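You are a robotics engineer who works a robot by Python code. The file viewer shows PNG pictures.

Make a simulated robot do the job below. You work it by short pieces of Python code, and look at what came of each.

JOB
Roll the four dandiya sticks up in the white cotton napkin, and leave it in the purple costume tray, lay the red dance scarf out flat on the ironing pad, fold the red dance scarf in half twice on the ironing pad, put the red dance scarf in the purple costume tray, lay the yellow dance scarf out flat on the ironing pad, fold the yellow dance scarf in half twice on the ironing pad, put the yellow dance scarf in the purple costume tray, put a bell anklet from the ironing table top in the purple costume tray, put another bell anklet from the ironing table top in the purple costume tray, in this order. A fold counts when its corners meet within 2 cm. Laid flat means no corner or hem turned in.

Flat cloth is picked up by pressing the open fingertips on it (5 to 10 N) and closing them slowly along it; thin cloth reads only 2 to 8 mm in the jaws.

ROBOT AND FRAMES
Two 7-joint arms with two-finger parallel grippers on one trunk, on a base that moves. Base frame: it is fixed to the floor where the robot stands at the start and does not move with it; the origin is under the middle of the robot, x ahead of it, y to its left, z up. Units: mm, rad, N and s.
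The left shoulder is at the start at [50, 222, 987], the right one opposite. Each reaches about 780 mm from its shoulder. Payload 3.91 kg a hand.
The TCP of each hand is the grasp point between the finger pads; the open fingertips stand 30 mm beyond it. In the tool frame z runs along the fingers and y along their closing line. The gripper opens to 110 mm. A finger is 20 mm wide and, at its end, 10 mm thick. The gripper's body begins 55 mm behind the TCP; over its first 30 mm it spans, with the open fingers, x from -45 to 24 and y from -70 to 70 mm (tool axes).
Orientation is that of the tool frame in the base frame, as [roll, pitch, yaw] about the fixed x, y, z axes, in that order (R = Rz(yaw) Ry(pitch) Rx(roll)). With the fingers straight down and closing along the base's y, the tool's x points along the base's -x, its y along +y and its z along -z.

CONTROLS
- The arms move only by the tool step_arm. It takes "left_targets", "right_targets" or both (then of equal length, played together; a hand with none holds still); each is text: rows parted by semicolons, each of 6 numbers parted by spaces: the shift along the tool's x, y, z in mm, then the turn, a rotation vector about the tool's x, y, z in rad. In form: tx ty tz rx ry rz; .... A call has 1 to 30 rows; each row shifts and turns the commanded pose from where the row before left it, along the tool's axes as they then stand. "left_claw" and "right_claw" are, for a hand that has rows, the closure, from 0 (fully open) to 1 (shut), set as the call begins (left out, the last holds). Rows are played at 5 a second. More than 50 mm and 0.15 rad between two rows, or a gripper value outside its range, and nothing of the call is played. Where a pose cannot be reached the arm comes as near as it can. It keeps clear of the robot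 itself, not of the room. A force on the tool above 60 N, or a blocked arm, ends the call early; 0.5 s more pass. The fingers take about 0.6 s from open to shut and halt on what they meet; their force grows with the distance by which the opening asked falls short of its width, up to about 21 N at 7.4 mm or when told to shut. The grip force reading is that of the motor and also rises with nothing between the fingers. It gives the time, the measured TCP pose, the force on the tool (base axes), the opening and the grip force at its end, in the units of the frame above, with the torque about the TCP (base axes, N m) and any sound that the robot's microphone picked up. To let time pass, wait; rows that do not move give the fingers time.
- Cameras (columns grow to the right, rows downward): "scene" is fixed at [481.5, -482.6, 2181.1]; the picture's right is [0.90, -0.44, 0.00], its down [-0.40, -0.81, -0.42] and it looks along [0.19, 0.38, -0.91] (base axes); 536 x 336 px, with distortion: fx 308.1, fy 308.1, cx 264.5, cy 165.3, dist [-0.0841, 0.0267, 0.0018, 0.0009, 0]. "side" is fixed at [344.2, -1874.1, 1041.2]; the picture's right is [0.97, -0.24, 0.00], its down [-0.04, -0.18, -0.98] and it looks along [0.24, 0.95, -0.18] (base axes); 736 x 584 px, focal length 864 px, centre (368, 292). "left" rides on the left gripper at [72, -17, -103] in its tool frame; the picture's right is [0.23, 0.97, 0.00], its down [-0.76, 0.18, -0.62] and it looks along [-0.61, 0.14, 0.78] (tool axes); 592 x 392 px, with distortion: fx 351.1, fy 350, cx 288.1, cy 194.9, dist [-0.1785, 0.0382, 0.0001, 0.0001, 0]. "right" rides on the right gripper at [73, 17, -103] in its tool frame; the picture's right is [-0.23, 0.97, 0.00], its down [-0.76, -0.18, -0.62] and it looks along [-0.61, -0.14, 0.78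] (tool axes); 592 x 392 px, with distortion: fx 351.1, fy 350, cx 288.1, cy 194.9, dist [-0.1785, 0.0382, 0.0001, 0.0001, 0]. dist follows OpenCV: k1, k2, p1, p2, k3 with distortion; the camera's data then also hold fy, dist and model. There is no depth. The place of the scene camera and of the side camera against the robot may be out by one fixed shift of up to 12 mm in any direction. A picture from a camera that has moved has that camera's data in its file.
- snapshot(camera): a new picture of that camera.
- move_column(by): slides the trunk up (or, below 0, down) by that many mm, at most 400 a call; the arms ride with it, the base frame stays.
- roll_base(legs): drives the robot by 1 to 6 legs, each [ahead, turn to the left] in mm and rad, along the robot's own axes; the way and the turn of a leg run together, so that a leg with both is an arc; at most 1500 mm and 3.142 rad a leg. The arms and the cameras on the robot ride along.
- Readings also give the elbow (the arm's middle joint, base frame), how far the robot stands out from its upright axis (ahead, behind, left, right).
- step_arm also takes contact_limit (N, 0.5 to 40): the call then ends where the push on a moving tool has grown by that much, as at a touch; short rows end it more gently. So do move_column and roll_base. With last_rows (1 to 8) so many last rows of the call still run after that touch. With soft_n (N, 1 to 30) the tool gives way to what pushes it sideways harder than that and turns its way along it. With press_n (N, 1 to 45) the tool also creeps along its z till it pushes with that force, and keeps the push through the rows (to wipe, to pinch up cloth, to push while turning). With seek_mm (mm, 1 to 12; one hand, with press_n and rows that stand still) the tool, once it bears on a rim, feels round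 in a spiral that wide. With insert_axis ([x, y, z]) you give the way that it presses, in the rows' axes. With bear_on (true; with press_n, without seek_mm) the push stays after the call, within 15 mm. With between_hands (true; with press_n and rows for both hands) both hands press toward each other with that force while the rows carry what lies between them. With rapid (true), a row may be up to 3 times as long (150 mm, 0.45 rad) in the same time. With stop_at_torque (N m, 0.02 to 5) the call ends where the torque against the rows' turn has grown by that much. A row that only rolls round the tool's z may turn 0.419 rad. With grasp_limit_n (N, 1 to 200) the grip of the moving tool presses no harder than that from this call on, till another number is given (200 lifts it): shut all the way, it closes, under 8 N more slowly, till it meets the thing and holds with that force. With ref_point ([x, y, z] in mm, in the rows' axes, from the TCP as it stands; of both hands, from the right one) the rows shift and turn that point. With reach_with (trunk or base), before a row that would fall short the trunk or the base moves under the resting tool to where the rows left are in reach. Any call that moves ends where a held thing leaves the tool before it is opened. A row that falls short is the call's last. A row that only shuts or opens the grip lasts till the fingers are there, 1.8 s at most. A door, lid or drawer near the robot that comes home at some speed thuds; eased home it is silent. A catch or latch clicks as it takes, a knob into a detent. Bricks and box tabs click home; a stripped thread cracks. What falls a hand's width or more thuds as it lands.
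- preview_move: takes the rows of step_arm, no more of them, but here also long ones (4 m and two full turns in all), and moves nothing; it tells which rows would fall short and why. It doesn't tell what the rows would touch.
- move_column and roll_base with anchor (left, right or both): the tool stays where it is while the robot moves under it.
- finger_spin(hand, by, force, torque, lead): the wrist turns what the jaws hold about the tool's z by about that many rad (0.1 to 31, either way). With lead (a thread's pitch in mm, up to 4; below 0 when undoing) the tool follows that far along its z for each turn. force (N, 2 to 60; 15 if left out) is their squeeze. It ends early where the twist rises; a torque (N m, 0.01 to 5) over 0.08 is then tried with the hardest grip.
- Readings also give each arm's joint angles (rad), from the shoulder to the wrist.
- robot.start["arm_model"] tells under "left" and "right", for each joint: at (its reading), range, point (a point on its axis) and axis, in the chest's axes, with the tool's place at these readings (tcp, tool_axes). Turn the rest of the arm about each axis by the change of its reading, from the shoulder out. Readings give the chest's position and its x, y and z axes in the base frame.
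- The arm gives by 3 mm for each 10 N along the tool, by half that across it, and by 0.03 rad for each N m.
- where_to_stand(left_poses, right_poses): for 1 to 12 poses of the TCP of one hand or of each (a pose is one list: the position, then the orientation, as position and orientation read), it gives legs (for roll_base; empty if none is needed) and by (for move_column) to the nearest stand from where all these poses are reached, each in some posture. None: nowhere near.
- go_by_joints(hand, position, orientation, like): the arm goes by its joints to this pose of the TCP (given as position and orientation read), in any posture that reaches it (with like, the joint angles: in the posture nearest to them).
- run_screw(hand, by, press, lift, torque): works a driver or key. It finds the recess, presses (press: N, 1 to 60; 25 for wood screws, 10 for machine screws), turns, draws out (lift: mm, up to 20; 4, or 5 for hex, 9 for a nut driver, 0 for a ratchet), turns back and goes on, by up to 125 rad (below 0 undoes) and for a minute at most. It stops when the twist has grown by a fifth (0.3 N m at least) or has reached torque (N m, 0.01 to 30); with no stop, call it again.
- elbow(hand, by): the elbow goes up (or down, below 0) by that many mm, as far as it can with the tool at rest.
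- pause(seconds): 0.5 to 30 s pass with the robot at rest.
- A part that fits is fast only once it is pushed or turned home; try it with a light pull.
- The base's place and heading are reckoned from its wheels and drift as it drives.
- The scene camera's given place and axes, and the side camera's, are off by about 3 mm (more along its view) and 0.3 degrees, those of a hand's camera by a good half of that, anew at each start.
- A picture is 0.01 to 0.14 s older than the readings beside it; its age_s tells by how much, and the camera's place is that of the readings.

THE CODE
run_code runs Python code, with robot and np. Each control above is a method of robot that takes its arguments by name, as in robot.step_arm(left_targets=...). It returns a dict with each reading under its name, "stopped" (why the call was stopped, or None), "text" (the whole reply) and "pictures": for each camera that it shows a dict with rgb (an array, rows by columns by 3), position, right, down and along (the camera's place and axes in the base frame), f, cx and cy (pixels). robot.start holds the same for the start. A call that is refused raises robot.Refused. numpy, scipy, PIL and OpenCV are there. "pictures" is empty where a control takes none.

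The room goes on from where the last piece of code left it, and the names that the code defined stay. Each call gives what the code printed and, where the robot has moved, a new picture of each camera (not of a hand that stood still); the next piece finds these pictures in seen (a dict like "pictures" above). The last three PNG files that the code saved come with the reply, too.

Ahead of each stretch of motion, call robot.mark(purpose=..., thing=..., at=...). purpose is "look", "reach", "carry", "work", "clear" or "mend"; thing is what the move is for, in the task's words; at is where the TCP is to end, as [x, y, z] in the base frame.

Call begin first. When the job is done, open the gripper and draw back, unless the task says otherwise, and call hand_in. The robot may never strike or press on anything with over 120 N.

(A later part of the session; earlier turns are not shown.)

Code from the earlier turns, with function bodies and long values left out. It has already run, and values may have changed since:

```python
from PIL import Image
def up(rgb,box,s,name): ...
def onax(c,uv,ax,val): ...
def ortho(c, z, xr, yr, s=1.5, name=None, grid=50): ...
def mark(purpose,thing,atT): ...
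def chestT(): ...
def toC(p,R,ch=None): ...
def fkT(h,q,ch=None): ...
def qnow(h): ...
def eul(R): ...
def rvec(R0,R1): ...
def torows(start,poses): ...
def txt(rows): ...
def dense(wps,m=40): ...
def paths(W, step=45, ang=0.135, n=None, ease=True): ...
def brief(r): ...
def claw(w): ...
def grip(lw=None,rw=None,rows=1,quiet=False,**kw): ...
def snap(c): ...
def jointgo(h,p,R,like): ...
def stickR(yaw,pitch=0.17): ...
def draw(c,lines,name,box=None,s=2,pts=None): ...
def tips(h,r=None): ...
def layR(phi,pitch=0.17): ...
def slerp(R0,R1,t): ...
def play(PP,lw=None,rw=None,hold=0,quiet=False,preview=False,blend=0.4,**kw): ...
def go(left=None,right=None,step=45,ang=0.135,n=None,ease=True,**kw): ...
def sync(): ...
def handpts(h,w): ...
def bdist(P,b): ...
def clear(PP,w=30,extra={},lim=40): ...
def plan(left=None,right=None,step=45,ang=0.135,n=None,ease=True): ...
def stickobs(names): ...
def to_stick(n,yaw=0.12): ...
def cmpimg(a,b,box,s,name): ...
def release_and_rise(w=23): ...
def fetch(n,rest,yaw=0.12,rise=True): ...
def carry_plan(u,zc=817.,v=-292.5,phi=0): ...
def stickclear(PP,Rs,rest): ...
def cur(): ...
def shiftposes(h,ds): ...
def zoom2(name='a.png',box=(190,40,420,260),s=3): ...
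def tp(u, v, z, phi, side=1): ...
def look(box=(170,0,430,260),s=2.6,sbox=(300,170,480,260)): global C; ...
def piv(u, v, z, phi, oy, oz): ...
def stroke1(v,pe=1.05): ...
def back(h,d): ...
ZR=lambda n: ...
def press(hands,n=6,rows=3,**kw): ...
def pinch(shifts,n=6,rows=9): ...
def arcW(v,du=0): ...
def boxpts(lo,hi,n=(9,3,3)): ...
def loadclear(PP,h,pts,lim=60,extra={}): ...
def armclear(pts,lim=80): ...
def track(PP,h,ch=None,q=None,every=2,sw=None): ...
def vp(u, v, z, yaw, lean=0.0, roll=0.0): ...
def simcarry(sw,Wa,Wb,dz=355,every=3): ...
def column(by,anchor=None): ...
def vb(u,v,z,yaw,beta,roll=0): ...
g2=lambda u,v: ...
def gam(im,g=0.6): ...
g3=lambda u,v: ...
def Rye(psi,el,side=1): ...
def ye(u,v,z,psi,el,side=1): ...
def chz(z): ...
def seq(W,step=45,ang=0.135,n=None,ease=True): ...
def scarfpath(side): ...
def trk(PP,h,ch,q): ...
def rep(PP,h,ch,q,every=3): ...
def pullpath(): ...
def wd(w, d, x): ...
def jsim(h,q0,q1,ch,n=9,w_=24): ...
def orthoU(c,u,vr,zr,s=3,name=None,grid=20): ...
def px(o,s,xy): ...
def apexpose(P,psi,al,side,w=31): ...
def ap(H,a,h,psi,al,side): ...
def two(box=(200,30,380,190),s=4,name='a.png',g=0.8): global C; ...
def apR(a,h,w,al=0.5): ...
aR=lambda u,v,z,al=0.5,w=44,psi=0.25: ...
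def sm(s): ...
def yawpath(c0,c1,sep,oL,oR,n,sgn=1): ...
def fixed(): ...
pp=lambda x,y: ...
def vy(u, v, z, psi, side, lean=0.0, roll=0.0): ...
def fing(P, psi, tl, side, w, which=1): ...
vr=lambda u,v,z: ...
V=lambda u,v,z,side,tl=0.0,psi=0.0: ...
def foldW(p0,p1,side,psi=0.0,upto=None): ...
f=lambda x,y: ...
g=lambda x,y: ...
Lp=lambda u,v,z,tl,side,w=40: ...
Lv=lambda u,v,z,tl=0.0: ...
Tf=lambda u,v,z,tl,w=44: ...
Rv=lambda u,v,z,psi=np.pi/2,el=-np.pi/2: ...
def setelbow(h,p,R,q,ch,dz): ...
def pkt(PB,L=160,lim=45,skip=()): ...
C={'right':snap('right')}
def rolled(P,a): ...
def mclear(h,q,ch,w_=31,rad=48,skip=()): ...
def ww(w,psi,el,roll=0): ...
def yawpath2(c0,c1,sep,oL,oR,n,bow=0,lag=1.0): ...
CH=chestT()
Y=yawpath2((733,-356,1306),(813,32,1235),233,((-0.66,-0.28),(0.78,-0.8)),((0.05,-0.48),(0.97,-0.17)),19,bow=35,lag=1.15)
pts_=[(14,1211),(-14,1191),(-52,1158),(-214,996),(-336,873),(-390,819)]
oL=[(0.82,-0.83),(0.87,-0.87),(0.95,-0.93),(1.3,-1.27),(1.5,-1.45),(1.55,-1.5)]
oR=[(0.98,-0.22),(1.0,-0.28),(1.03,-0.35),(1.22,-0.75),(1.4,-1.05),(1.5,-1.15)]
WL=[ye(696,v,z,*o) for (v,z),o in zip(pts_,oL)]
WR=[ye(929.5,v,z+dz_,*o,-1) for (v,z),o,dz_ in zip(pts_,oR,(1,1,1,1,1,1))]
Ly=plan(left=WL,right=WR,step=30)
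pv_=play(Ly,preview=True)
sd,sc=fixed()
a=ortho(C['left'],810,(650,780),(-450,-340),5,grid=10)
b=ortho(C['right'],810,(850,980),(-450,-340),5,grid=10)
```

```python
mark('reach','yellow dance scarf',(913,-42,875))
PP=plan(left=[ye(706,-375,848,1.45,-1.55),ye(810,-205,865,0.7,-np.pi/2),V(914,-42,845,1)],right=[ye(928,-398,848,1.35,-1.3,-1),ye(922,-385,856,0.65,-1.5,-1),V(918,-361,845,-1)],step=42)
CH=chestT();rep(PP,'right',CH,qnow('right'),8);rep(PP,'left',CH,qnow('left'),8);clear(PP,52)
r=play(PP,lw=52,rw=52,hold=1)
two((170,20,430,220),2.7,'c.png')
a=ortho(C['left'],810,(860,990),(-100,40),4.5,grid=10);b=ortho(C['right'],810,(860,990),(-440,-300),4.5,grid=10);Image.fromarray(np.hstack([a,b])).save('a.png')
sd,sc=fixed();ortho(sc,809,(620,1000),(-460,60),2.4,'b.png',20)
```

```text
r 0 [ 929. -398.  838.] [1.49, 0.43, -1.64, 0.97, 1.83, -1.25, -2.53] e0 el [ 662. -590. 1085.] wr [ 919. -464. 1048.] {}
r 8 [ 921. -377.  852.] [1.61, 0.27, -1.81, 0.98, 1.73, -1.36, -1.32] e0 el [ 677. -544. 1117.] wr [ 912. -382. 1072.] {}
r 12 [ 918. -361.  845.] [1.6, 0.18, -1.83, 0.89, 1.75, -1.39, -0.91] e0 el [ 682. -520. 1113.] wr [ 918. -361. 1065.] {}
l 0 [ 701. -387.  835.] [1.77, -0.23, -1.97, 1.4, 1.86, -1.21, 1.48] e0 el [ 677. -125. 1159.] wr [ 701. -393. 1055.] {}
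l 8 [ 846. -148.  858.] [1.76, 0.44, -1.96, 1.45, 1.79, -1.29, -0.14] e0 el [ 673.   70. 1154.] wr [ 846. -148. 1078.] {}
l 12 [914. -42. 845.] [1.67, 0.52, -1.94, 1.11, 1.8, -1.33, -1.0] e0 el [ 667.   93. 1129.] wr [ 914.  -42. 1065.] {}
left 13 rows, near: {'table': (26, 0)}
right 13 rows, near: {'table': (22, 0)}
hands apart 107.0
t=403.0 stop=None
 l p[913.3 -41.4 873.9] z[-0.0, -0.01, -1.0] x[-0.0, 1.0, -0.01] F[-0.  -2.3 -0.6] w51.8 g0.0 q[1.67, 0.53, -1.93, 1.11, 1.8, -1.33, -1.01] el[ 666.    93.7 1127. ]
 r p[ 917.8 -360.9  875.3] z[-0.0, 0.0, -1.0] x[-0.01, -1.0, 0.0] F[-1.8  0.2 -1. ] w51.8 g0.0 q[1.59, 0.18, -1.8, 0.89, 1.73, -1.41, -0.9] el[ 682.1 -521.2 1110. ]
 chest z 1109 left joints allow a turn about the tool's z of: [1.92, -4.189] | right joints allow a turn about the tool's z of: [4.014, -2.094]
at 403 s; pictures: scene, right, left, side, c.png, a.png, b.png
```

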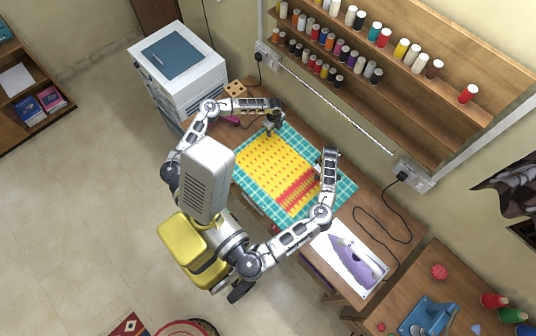

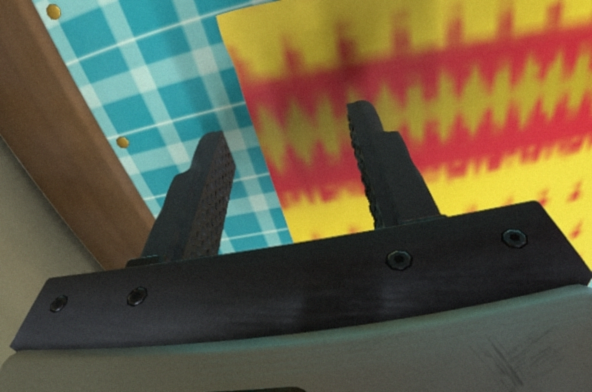

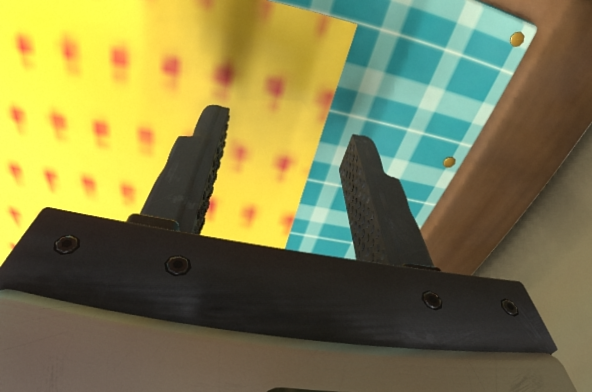

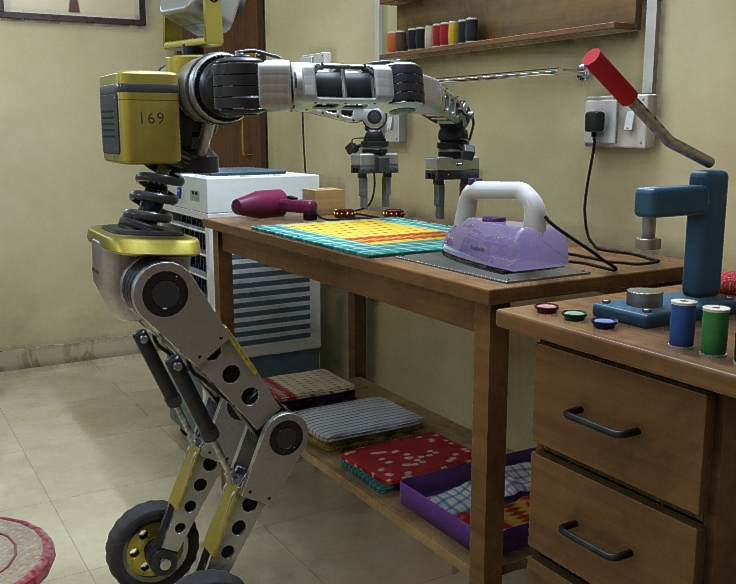

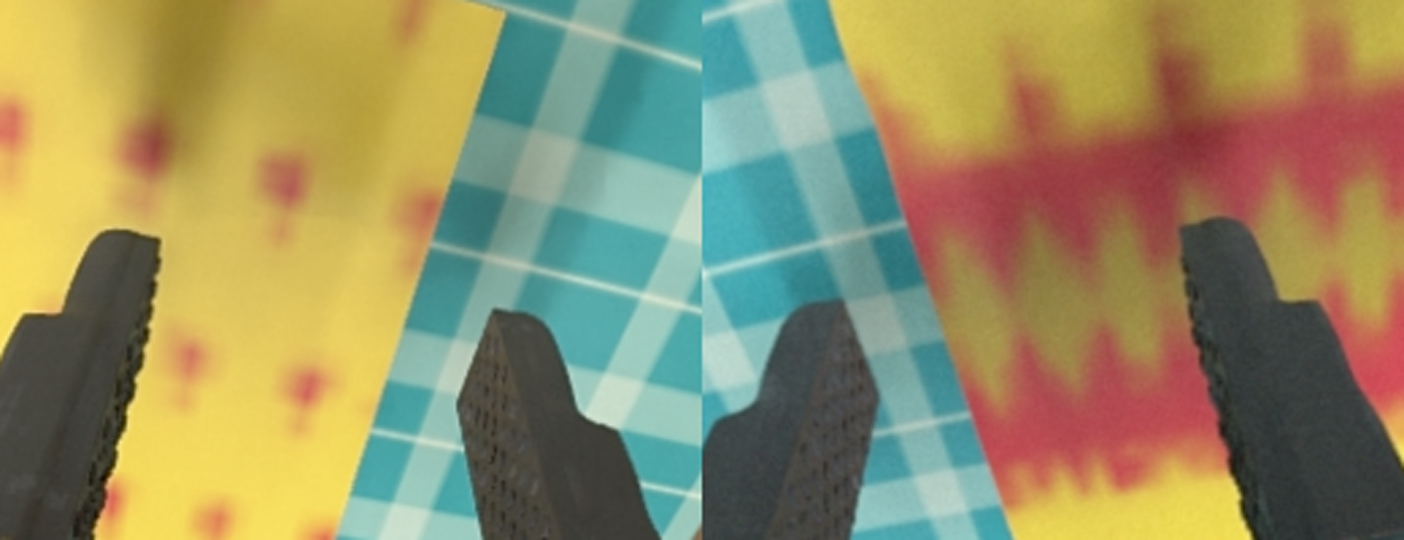

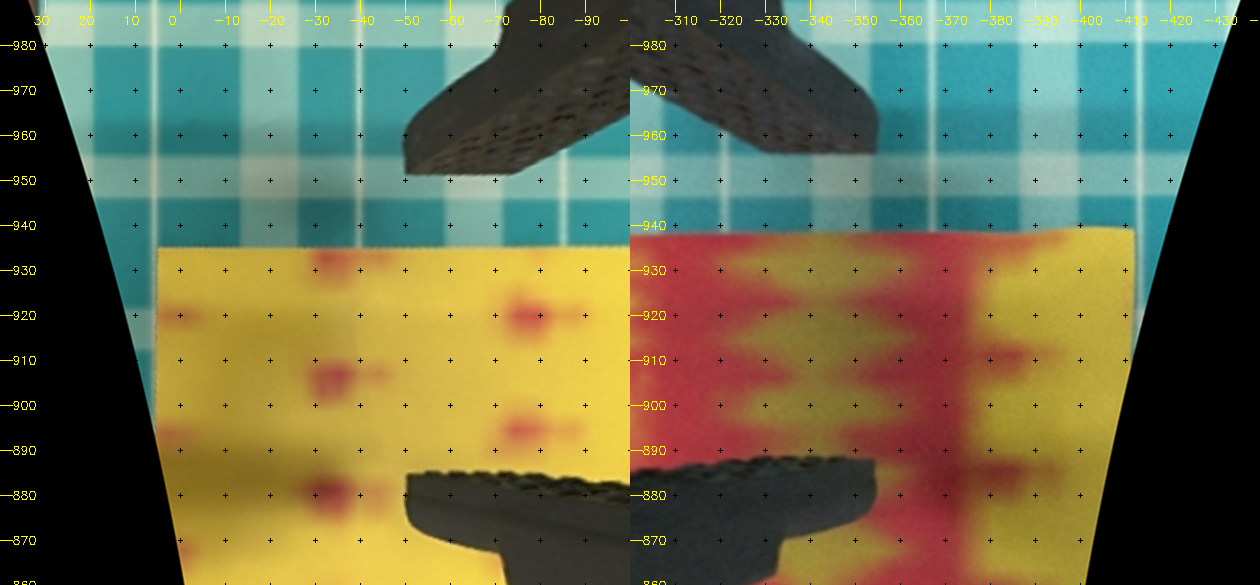

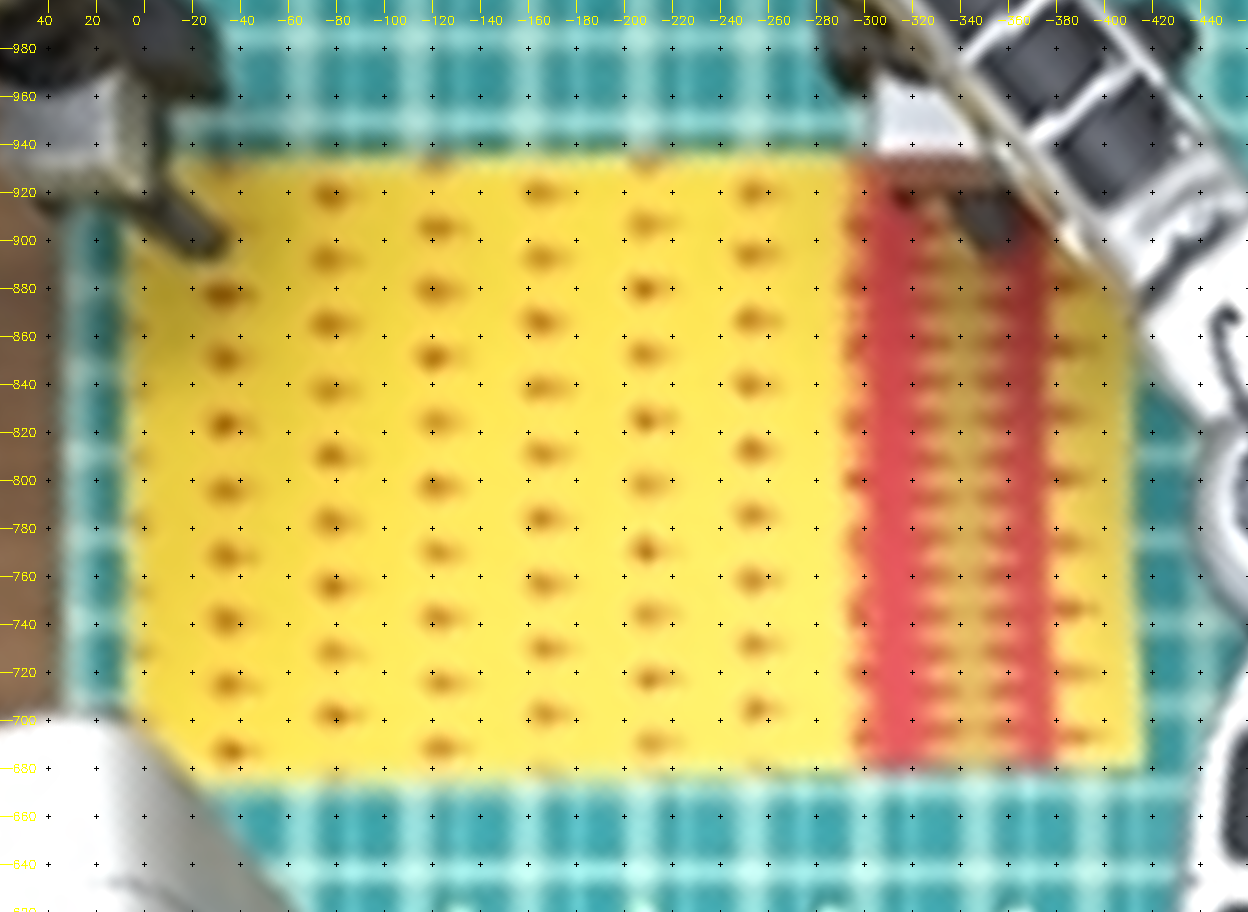

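```python
mark('reach','yellow dance scarf',(891,-42,840))
r=go(left=[V(913,-41.5,820,1,0.03),V(913,-41.5,811,1,0.03)],right=[V(916,-365,820,-1,0.03),V(916,-365,811,-1,0.03)],step=18,quiet=True,hold=1)
print(np.array(tips('left')).round(1),np.array(tips('right')).round(1))
r=pinch({'left':(-22,0,0),'right':(-22,0,0)},rows=11)
two((150,0,440,220),2.6,'a.png');sd,sc=fixed();up(gam(sd['rgb'],0.8),(250,195,470,265),6,'b.png')
print(np.array(tips('left')).round(1),np.array(tips('right')).round(1))
```

```text
[[886.4 -51.6 811.2]
 [938.1 -51.6 809.6]
 [886.4 -31.6 811.2]
 [938.1 -31.6 809.6]] [[ 941.7 -354.2  810.4]
 [ 889.9 -354.4  811.9]
 [ 941.7 -374.2  810.3]
 [ 890.  -374.4  811.8]]
tips z [[809.2, 807.8, 809.2, 807.8], [808.7, 810.0, 808.6, 809.9]]
slow [13.8, 12.8]
t=408.6 stop=None
 l p[890.8 -41.6 838.5] z[-0.03, -0.0, -1.0] x[-0.01, 1.0, -0.0] F[ 2.1 -1.4  3.9] w4.6 g6.6 q[1.61, 0.57, -1.93, 1.2, 1.75, -1.29, -0.95] el[ 661.9  104.3 1111.9]
 r p[ 894.  -363.8  839.3] z[-0.03, 0.0, -1.0] x[0.0, -1.0, -0.0] F[-3.3  0.1  5.6] w3.4 g2.8 q[1.55, 0.24, -1.84, 1.0, 1.73, -1.35, -0.85] el[ 678.8 -535.9 1097. ]
 chest z 1109 left joints allow a turn about the tool's z of: [1.92, -4.014] | right joints allow a turn about the tool's z of: [3.84, -2.094]
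[[887.7 -51.8 808.6]
 [892.3 -51.7 808.5]
 [887.6 -31.8 808.5]
 [892.2 -31.7 808.4]] [[ 894.7 -353.7  809.3]
 [ 891.3 -353.8  809.4]
 [ 894.8 -373.7  809.2]
 [ 891.4 -373.8  809.3]]
at 409 s; pictures: scene, right, left, side, a.png, b.png
```

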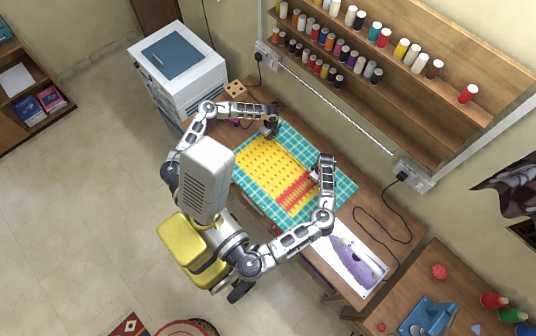

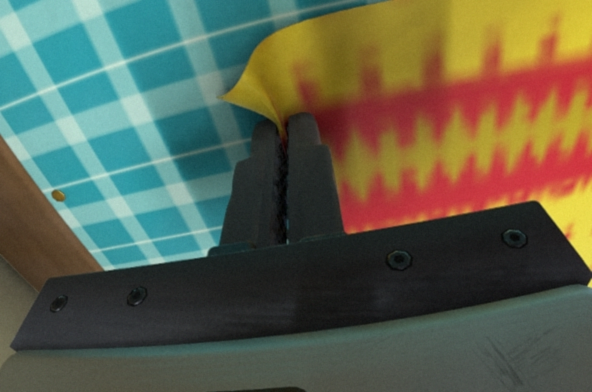

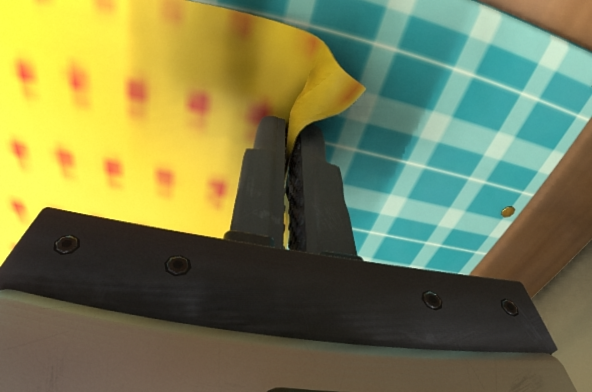

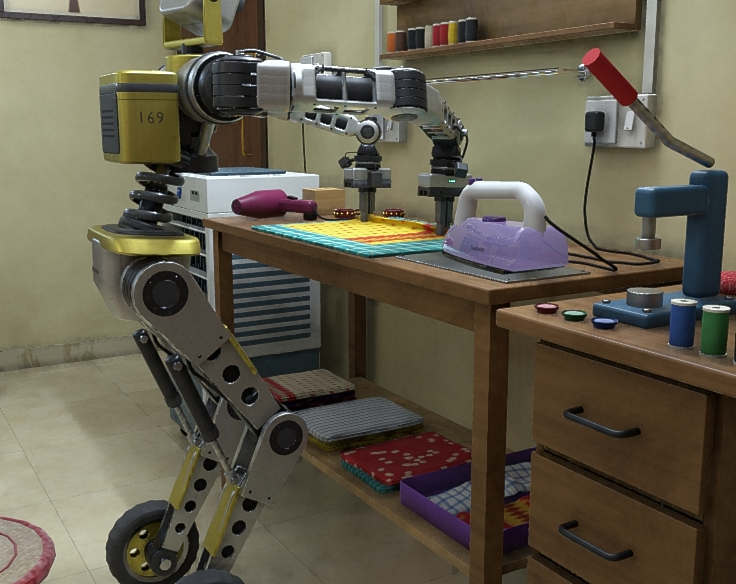

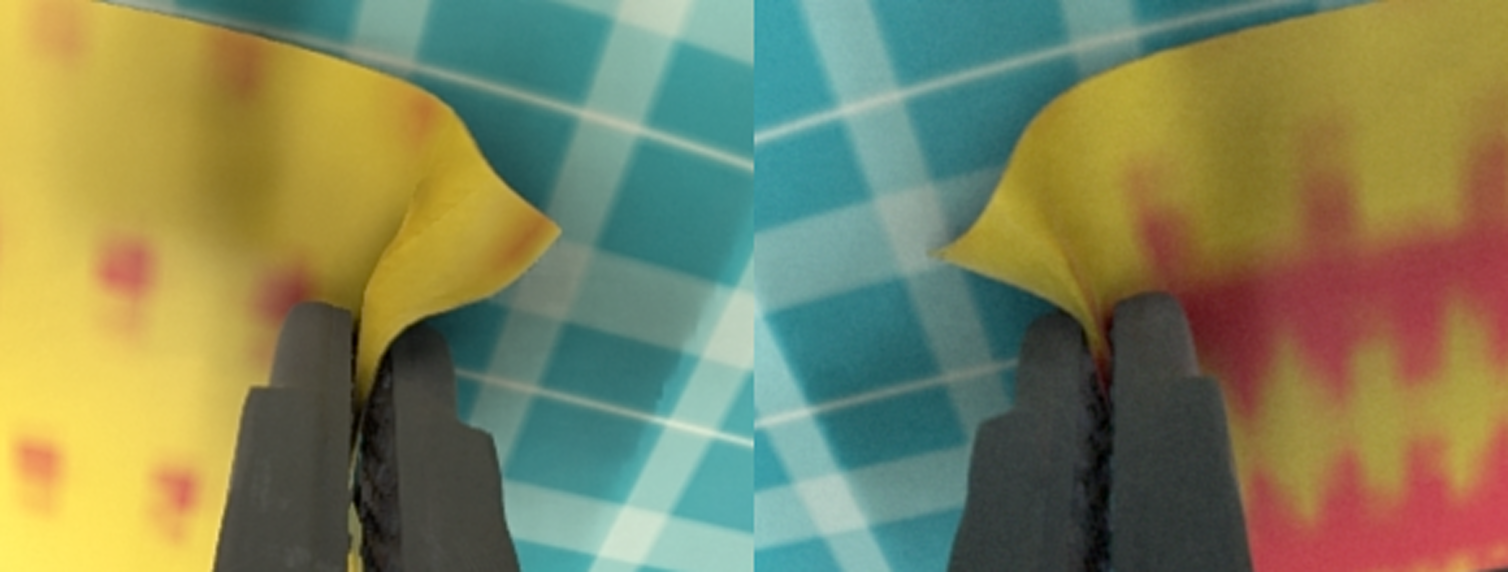

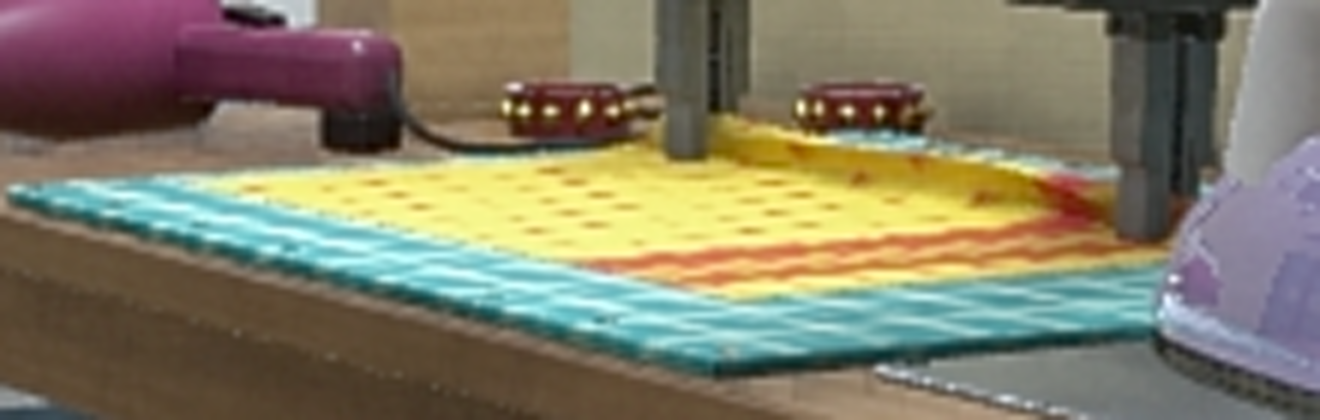

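```python
mark('work','yellow dance scarf',(724,-44,846))
PP=plan(left=foldW((890,-41.7,811),(724,-44,811),1)+[V(727,-44,824,1),V(724,-44,816,1)],right=foldW((893,-364,811),(728,-366.3,811),-1)+[V(731,-366.3,824,-1),V(728,-366.3,816.5,-1)],step=22)
CH=chestT();rep(PP,'right',CH,qnow('right'),12);rep(PP,'left',CH,qnow('left'),12)
r=play(PP,lw=0,rw=0,hold=1)
two((130,0,470,240),2.2,'c.png')
a=ortho(C['left'],811,(640,860),(-110,40),4,grid=10);b=ortho(C['right'],811,(640,860),(-450,-300),4,grid=10);Image.fromarray(np.hstack([a,b])).save('a.png')
sd,sc=fixed();up(gam(sd['rgb'],0.8),(250,195,470,265),6,'b.png')
```

```text
r 0 [ 888. -364.  821.] [1.58, 0.27, -1.85, 1.09, 1.72, -1.34, -0.8] e0 el [ 676. -547. 1106.] wr [ 890. -364. 1041.] {}
r 11 [ 728. -366.  816.] [1.67, 0.56, -1.93, 1.93, 1.54, -1.25, -0.24] e0 el [ 643. -627. 1127.] wr [ 728. -366. 1037.] {}
l 0 [885. -42. 821.] [1.64, 0.6, -1.93, 1.27, 1.73, -1.29, -0.91] e0 el [ 656.  113. 1120.] wr [ 887.  -41. 1041.] {}
l 11 [724. -44. 816.] [1.74, 0.94, -2.04, 2.06, 1.5, -1.23, -0.44] e0 el [ 590.  192. 1133.] wr [ 724.  -44. 1036.] {}
t=411.6 stop=None
 l p[724.2 -43.3 843. ] z[-0.0, 0.0, -1.0] x[0.0, 1.0, 0.0] F[ 2.1 -1.6  0.6] w2.0 g21.0 q[1.73, 0.95, -2.03, 2.06, 1.5, -1.24, -0.45] el[ 589.9  192.4 1130. ]
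 r p[ 728.4 -366.3  843.7] z[0.0, 0.0, -1.0] x[-0.0, -1.0, -0.0] F[-1.   0.9  1.2] w2.0 g20.6 q[1.65, 0.57, -1.92, 1.93, 1.52, -1.25, -0.23] el[ 644.2 -627.8 1124. ]
 chest z 1109 left joints allow a turn about the tool's z of: [2.443, -3.316] | right joints allow a turn about the tool's z of: [3.142, -2.618]
at 412 s; pictures: scene, right, left, side, c.png, a.png, b.png
```

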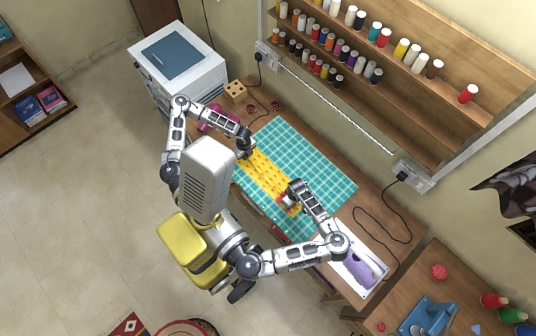

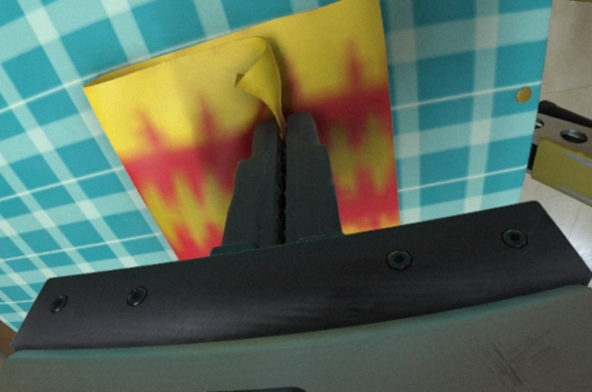

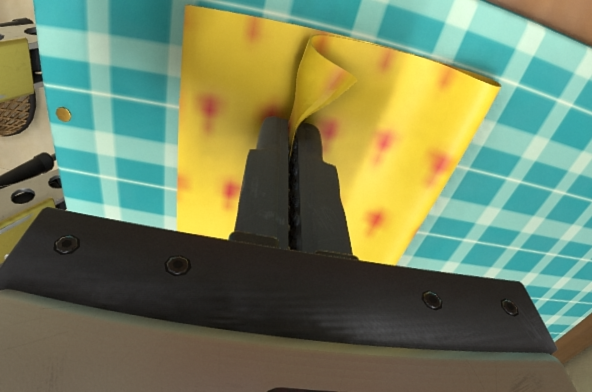

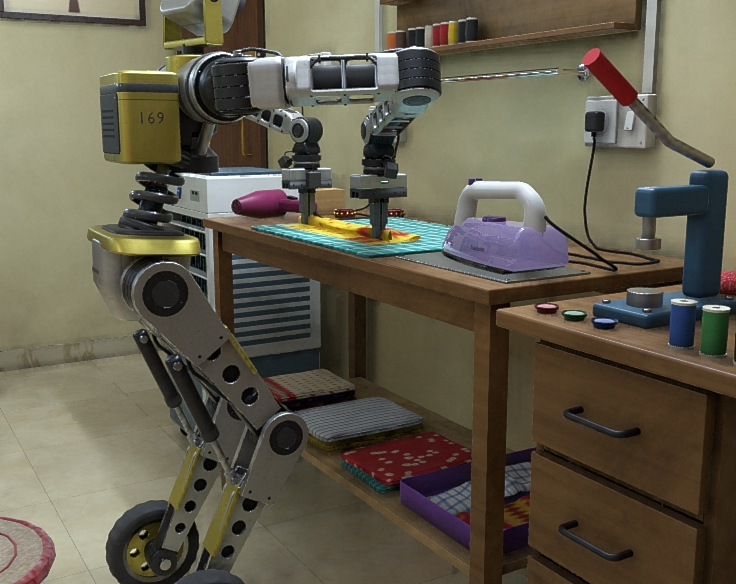

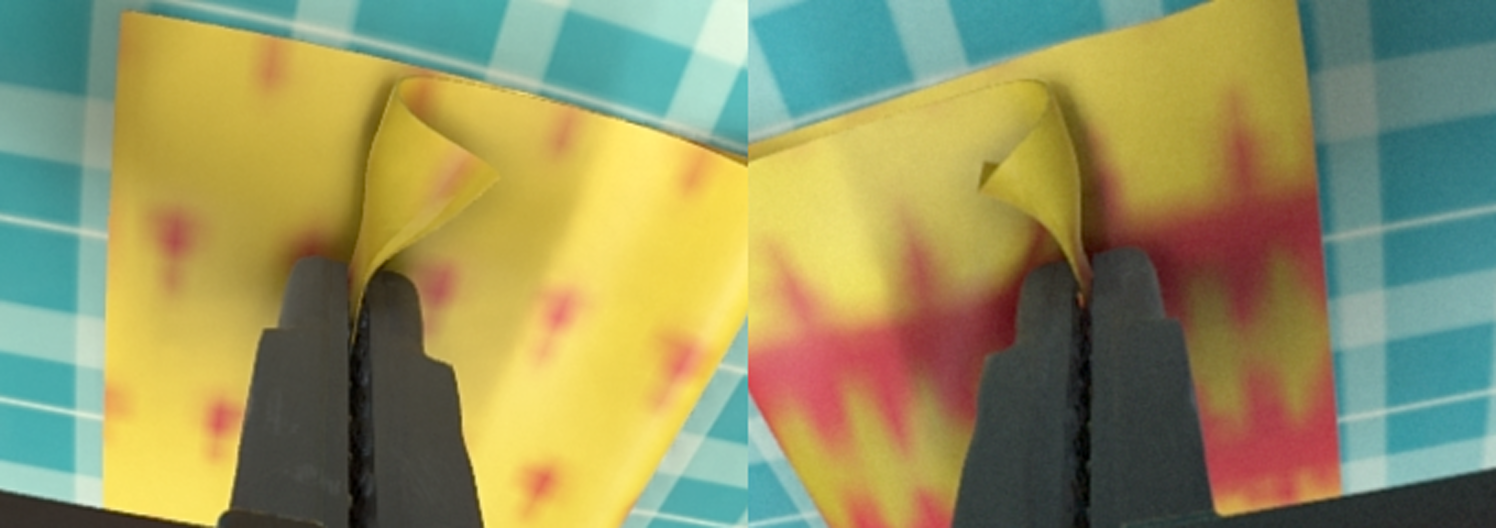

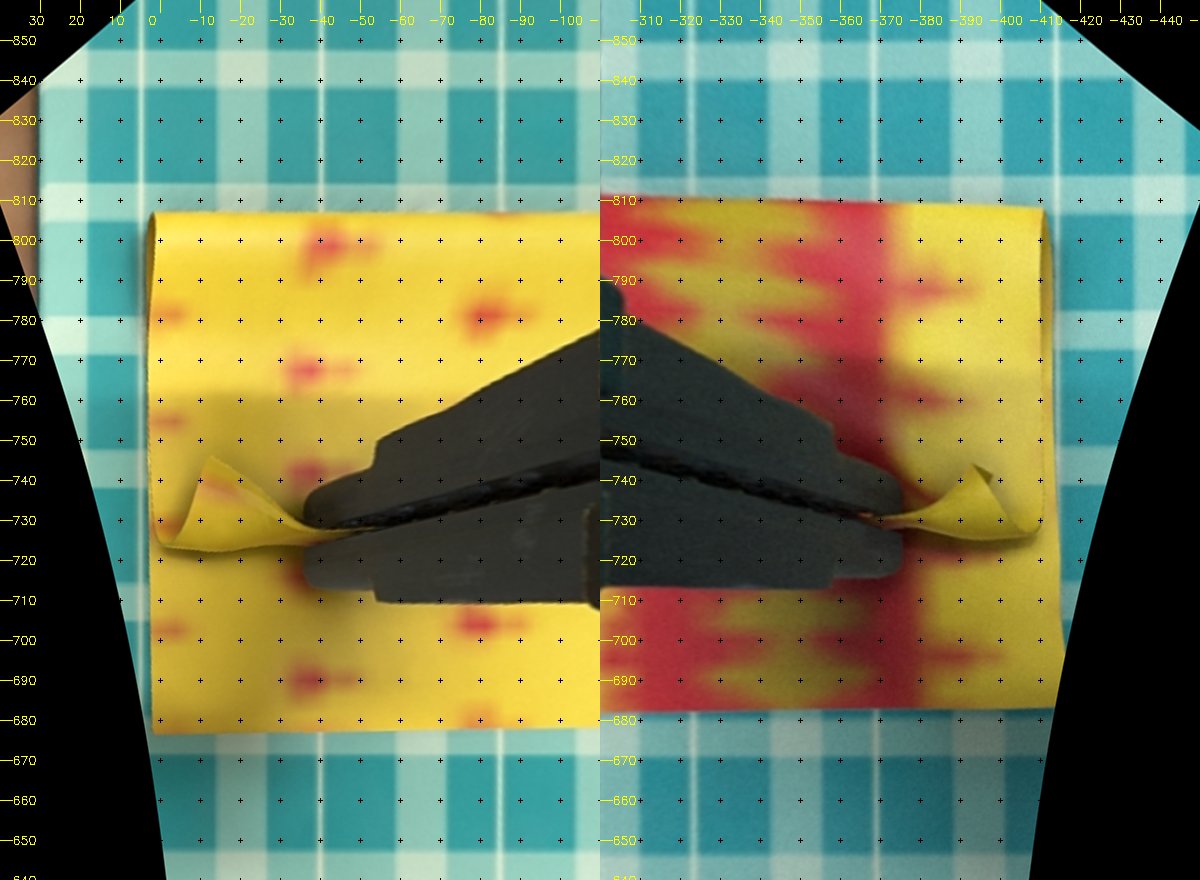

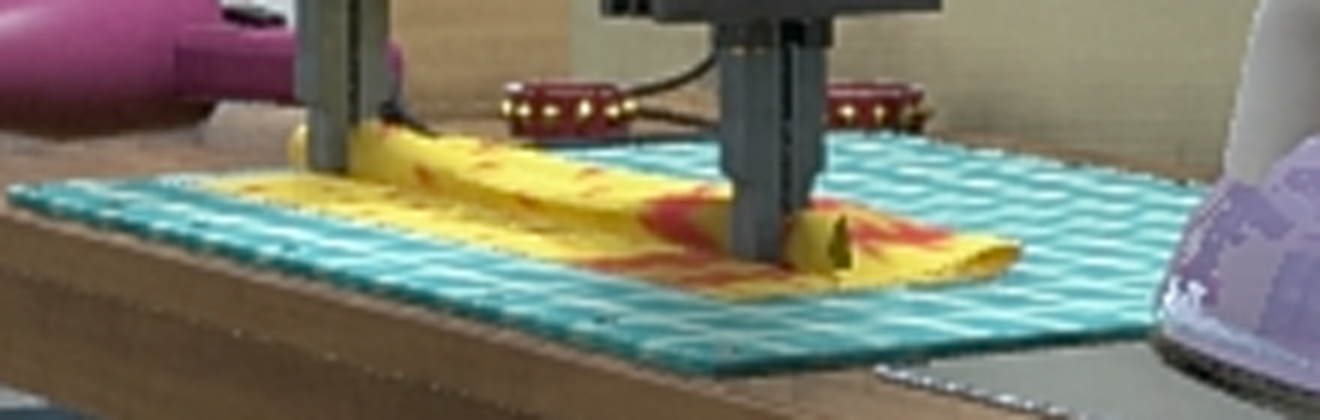

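```python
mark('work','yellow dance scarf',(700,-44,848))
r=play({'left':[Lp(723,-44,814,0,1,18)],'right':[Lp(727,-366.3,814.3,0,-1,18)]},lw=18,rw=18,quiet=True)
r=play({'left':[Lp(720,-44,814,0.08,1,44),Lp(717,-44,814,0.16,1,44)],'right':[Lp(724,-366.3,814.3,0.08,-1,44),Lp(721,-366.3,814.3,0.16,-1,44)]},lw=44,rw=44,hold=1)
two((130,0,470,240),2.2,'c.png')
a=ortho(C['left'],811,(640,860),(-110,40),4,grid=10);b=ortho(C['right'],811,(640,860),(-450,-300),4,grid=10);Image.fromarray(np.hstack([a,b])).save('a.png')
sd,sc=fixed();up(gam(sd['rgb'],0.8),(250,195,470,265),6,'b.png')
```

```text
t=413.4 stop=None
 l p[700.2 -43.9 845.7] z[-0.16, 0.0, -0.99] x[-0.0, 1.0, 0.0] F[ 1.2 -1.2 -1.4] w44.0 g0.0 q[1.71, 0.94, -2.01, 2.04, 1.65, -1.32, -0.5] el[ 592.5  190.5 1128. ]
 r p[ 704.4 -365.8  846.2] z[-0.16, -0.0, -0.99] x[-0.0, -1.0, 0.0] F[-0.4  0.1 -0.8] w44.0 g0.1 q[1.63, 0.56, -1.89, 1.9, 1.69, -1.33, -0.3] el[ 644.5 -626.9 1118. ]
 chest z 1109 left joints allow a turn about the tool's z of: [2.443, -3.491] | right joints allow a turn about the tool's z of: [3.316, -2.618]
at 413 s; pictures: scene, right, left, side, c.png, a.png, b.png
```

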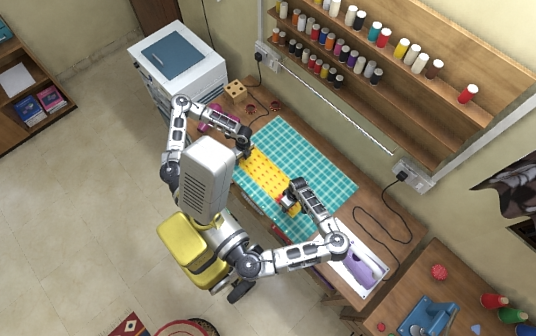

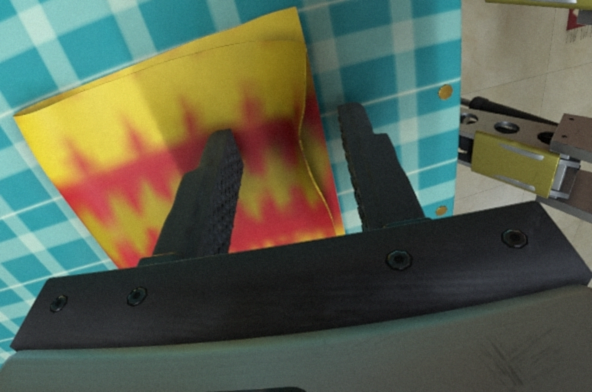

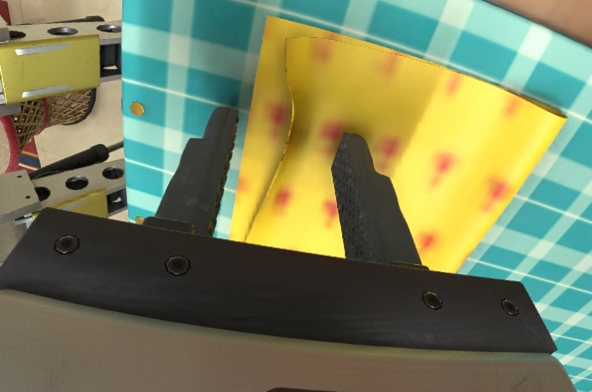

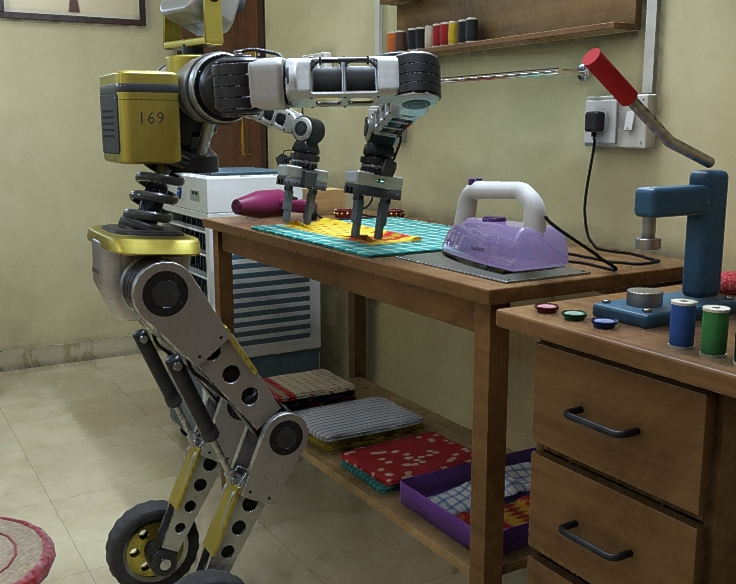

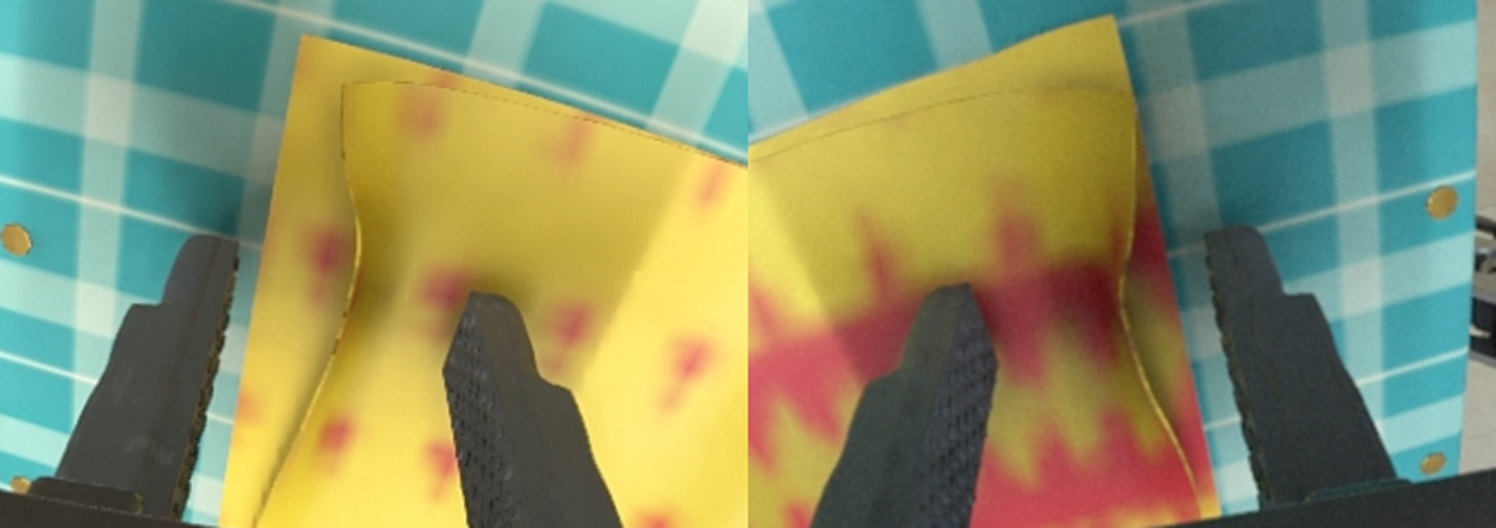

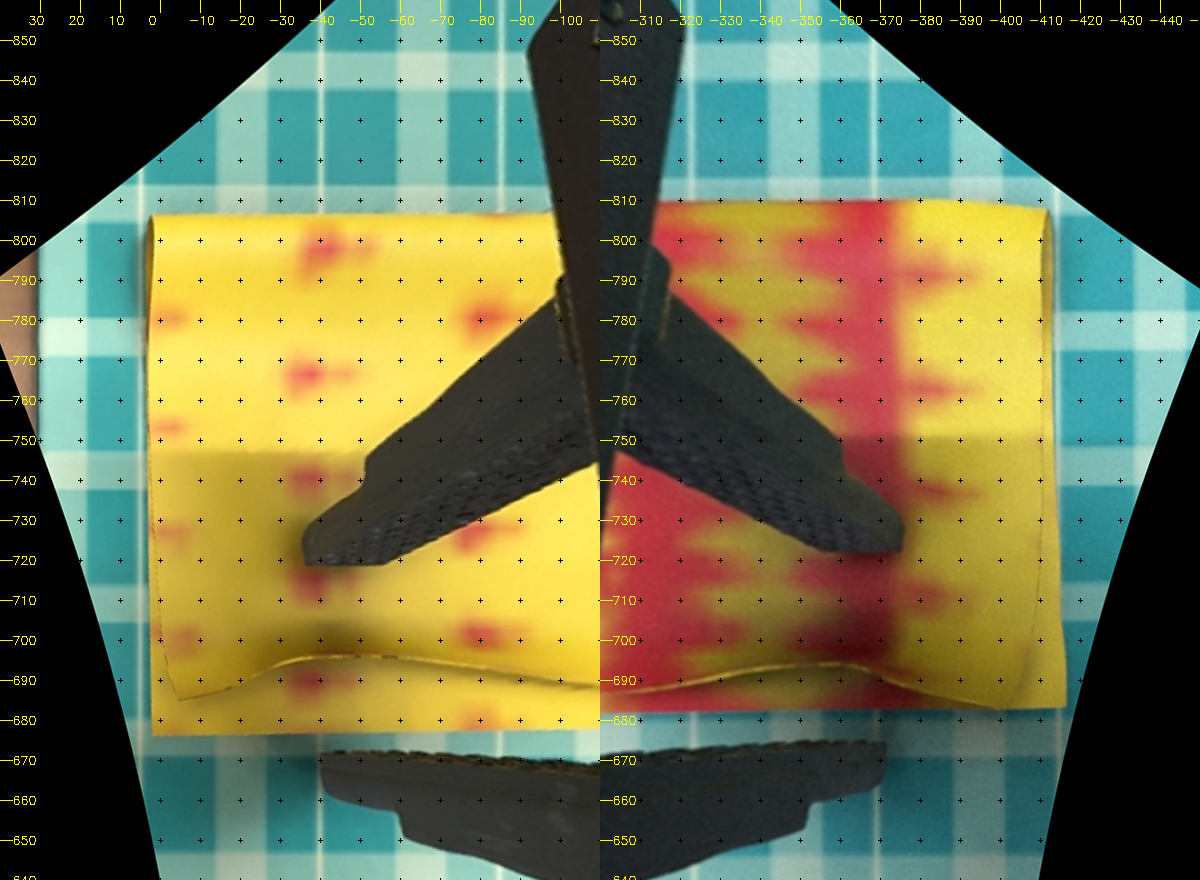

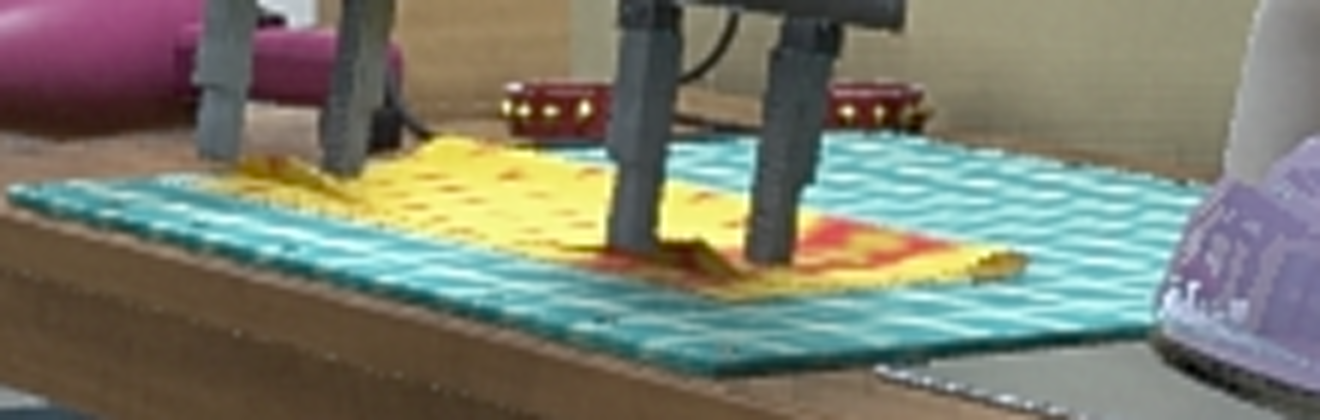

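```python
r=go(left=[Lp(702,-41,816,0.2,1,44),Lp(683,-40,816,0.22,1,44)],right=[Lp(705,-369,816.5,0.2,-1,44),Lp(686,-370,816.5,0.22,-1,44)],step=10,quiet=True)
r=press(['left','right'],6,rows=3);brief(r);print(np.array(tips('left')).round(1),np.array(tips('right')).round(1))
mark('clear','yellow dance scarf',(690,-40,870))
r=go(left=[Lp(684,-40,826,0.2,1,44),V(690,-42,845,1,0.05)],right=[Lp(687,-370,826,0.2,-1,44),V(700,-372,845,-1,0.05)],step=22)
two((130,0,470,240),2.2,'c.png')
a=ortho(C['left'],811,(640,860),(-110,40),4,grid=10);b=ortho(C['right'],811,(640,860),(-450,-300),4,grid=10);Image.fromarray(np.hstack([a,b])).save('a.png')
sd,sc=fixed();up(gam(sd['rgb'],0.8),(250,195,470,265),6,'b.png')
```

```text
t=415.5 stop=None
 l p[667.4 -39.5 845.3] z[-0.21, 0.0, -0.98] x[-0.0, 1.0, 0.0] F[2.  1.8 6.9] w43.8 g0.0 q[1.74, 0.99, -2.05, 2.12, 1.66, -1.32, -0.47] el[ 580.8  200.3 1129. ]
 r p[ 670.8 -369.9  845.9] z[-0.21, -0.0, -0.98] x[-0.0, -1.0, 0.0] F[-0.3 -1.7  9.5] w43.6 g0.0 q[1.64, 0.59, -1.92, 2.0, 1.7, -1.31, -0.25] el[ 640.  -634.9 1119. ]
 chest z 1109 left joints allow a turn about the tool's z of: [2.443, -3.491] | right joints allow a turn about the tool's z of: [3.491, -2.618]
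[[639.7 -49.5 820.5]
 [682.5 -49.4 811.3]
 [639.6 -29.5 820.6]
 [682.5 -29.4 811.4]] [[ 685.9 -360.   812. ]
 [ 643.2 -360.   821.1]
 [ 685.9 -380.   812.1]
 [ 643.2 -380.   821.1]]
t=416.6 stop=None
 l p[691.4 -42.2 873. ] z[-0.06, -0.0, -1.0] x[0.0, 1.0, -0.0] F[-0.7 -1.7 -1.2] w44.0 g0.1 q[1.8, 1.01, -2.0, 2.17, 1.59, -1.33, -0.42] el[ 573.7  204.5 1139. ]
 r p[ 700.9 -372.1  870.9] z[-0.06, 0.0, -1.0] x[-0.0, -1.0, -0.0] F[-3.7  0.4  0.1] w44.0 g0.0 q[1.7, 0.62, -1.89, 2.02, 1.63, -1.32, -0.22] el[ 635.2 -640.8 1135. ]
 chest z 1109 left joints allow a turn about the tool's z of: [2.443, -3.316] | right joints allow a turn about the tool's z of: [3.142, -2.793]
at 417 s; pictures: scene, right, left, side, c.png, a.png, b.png
```

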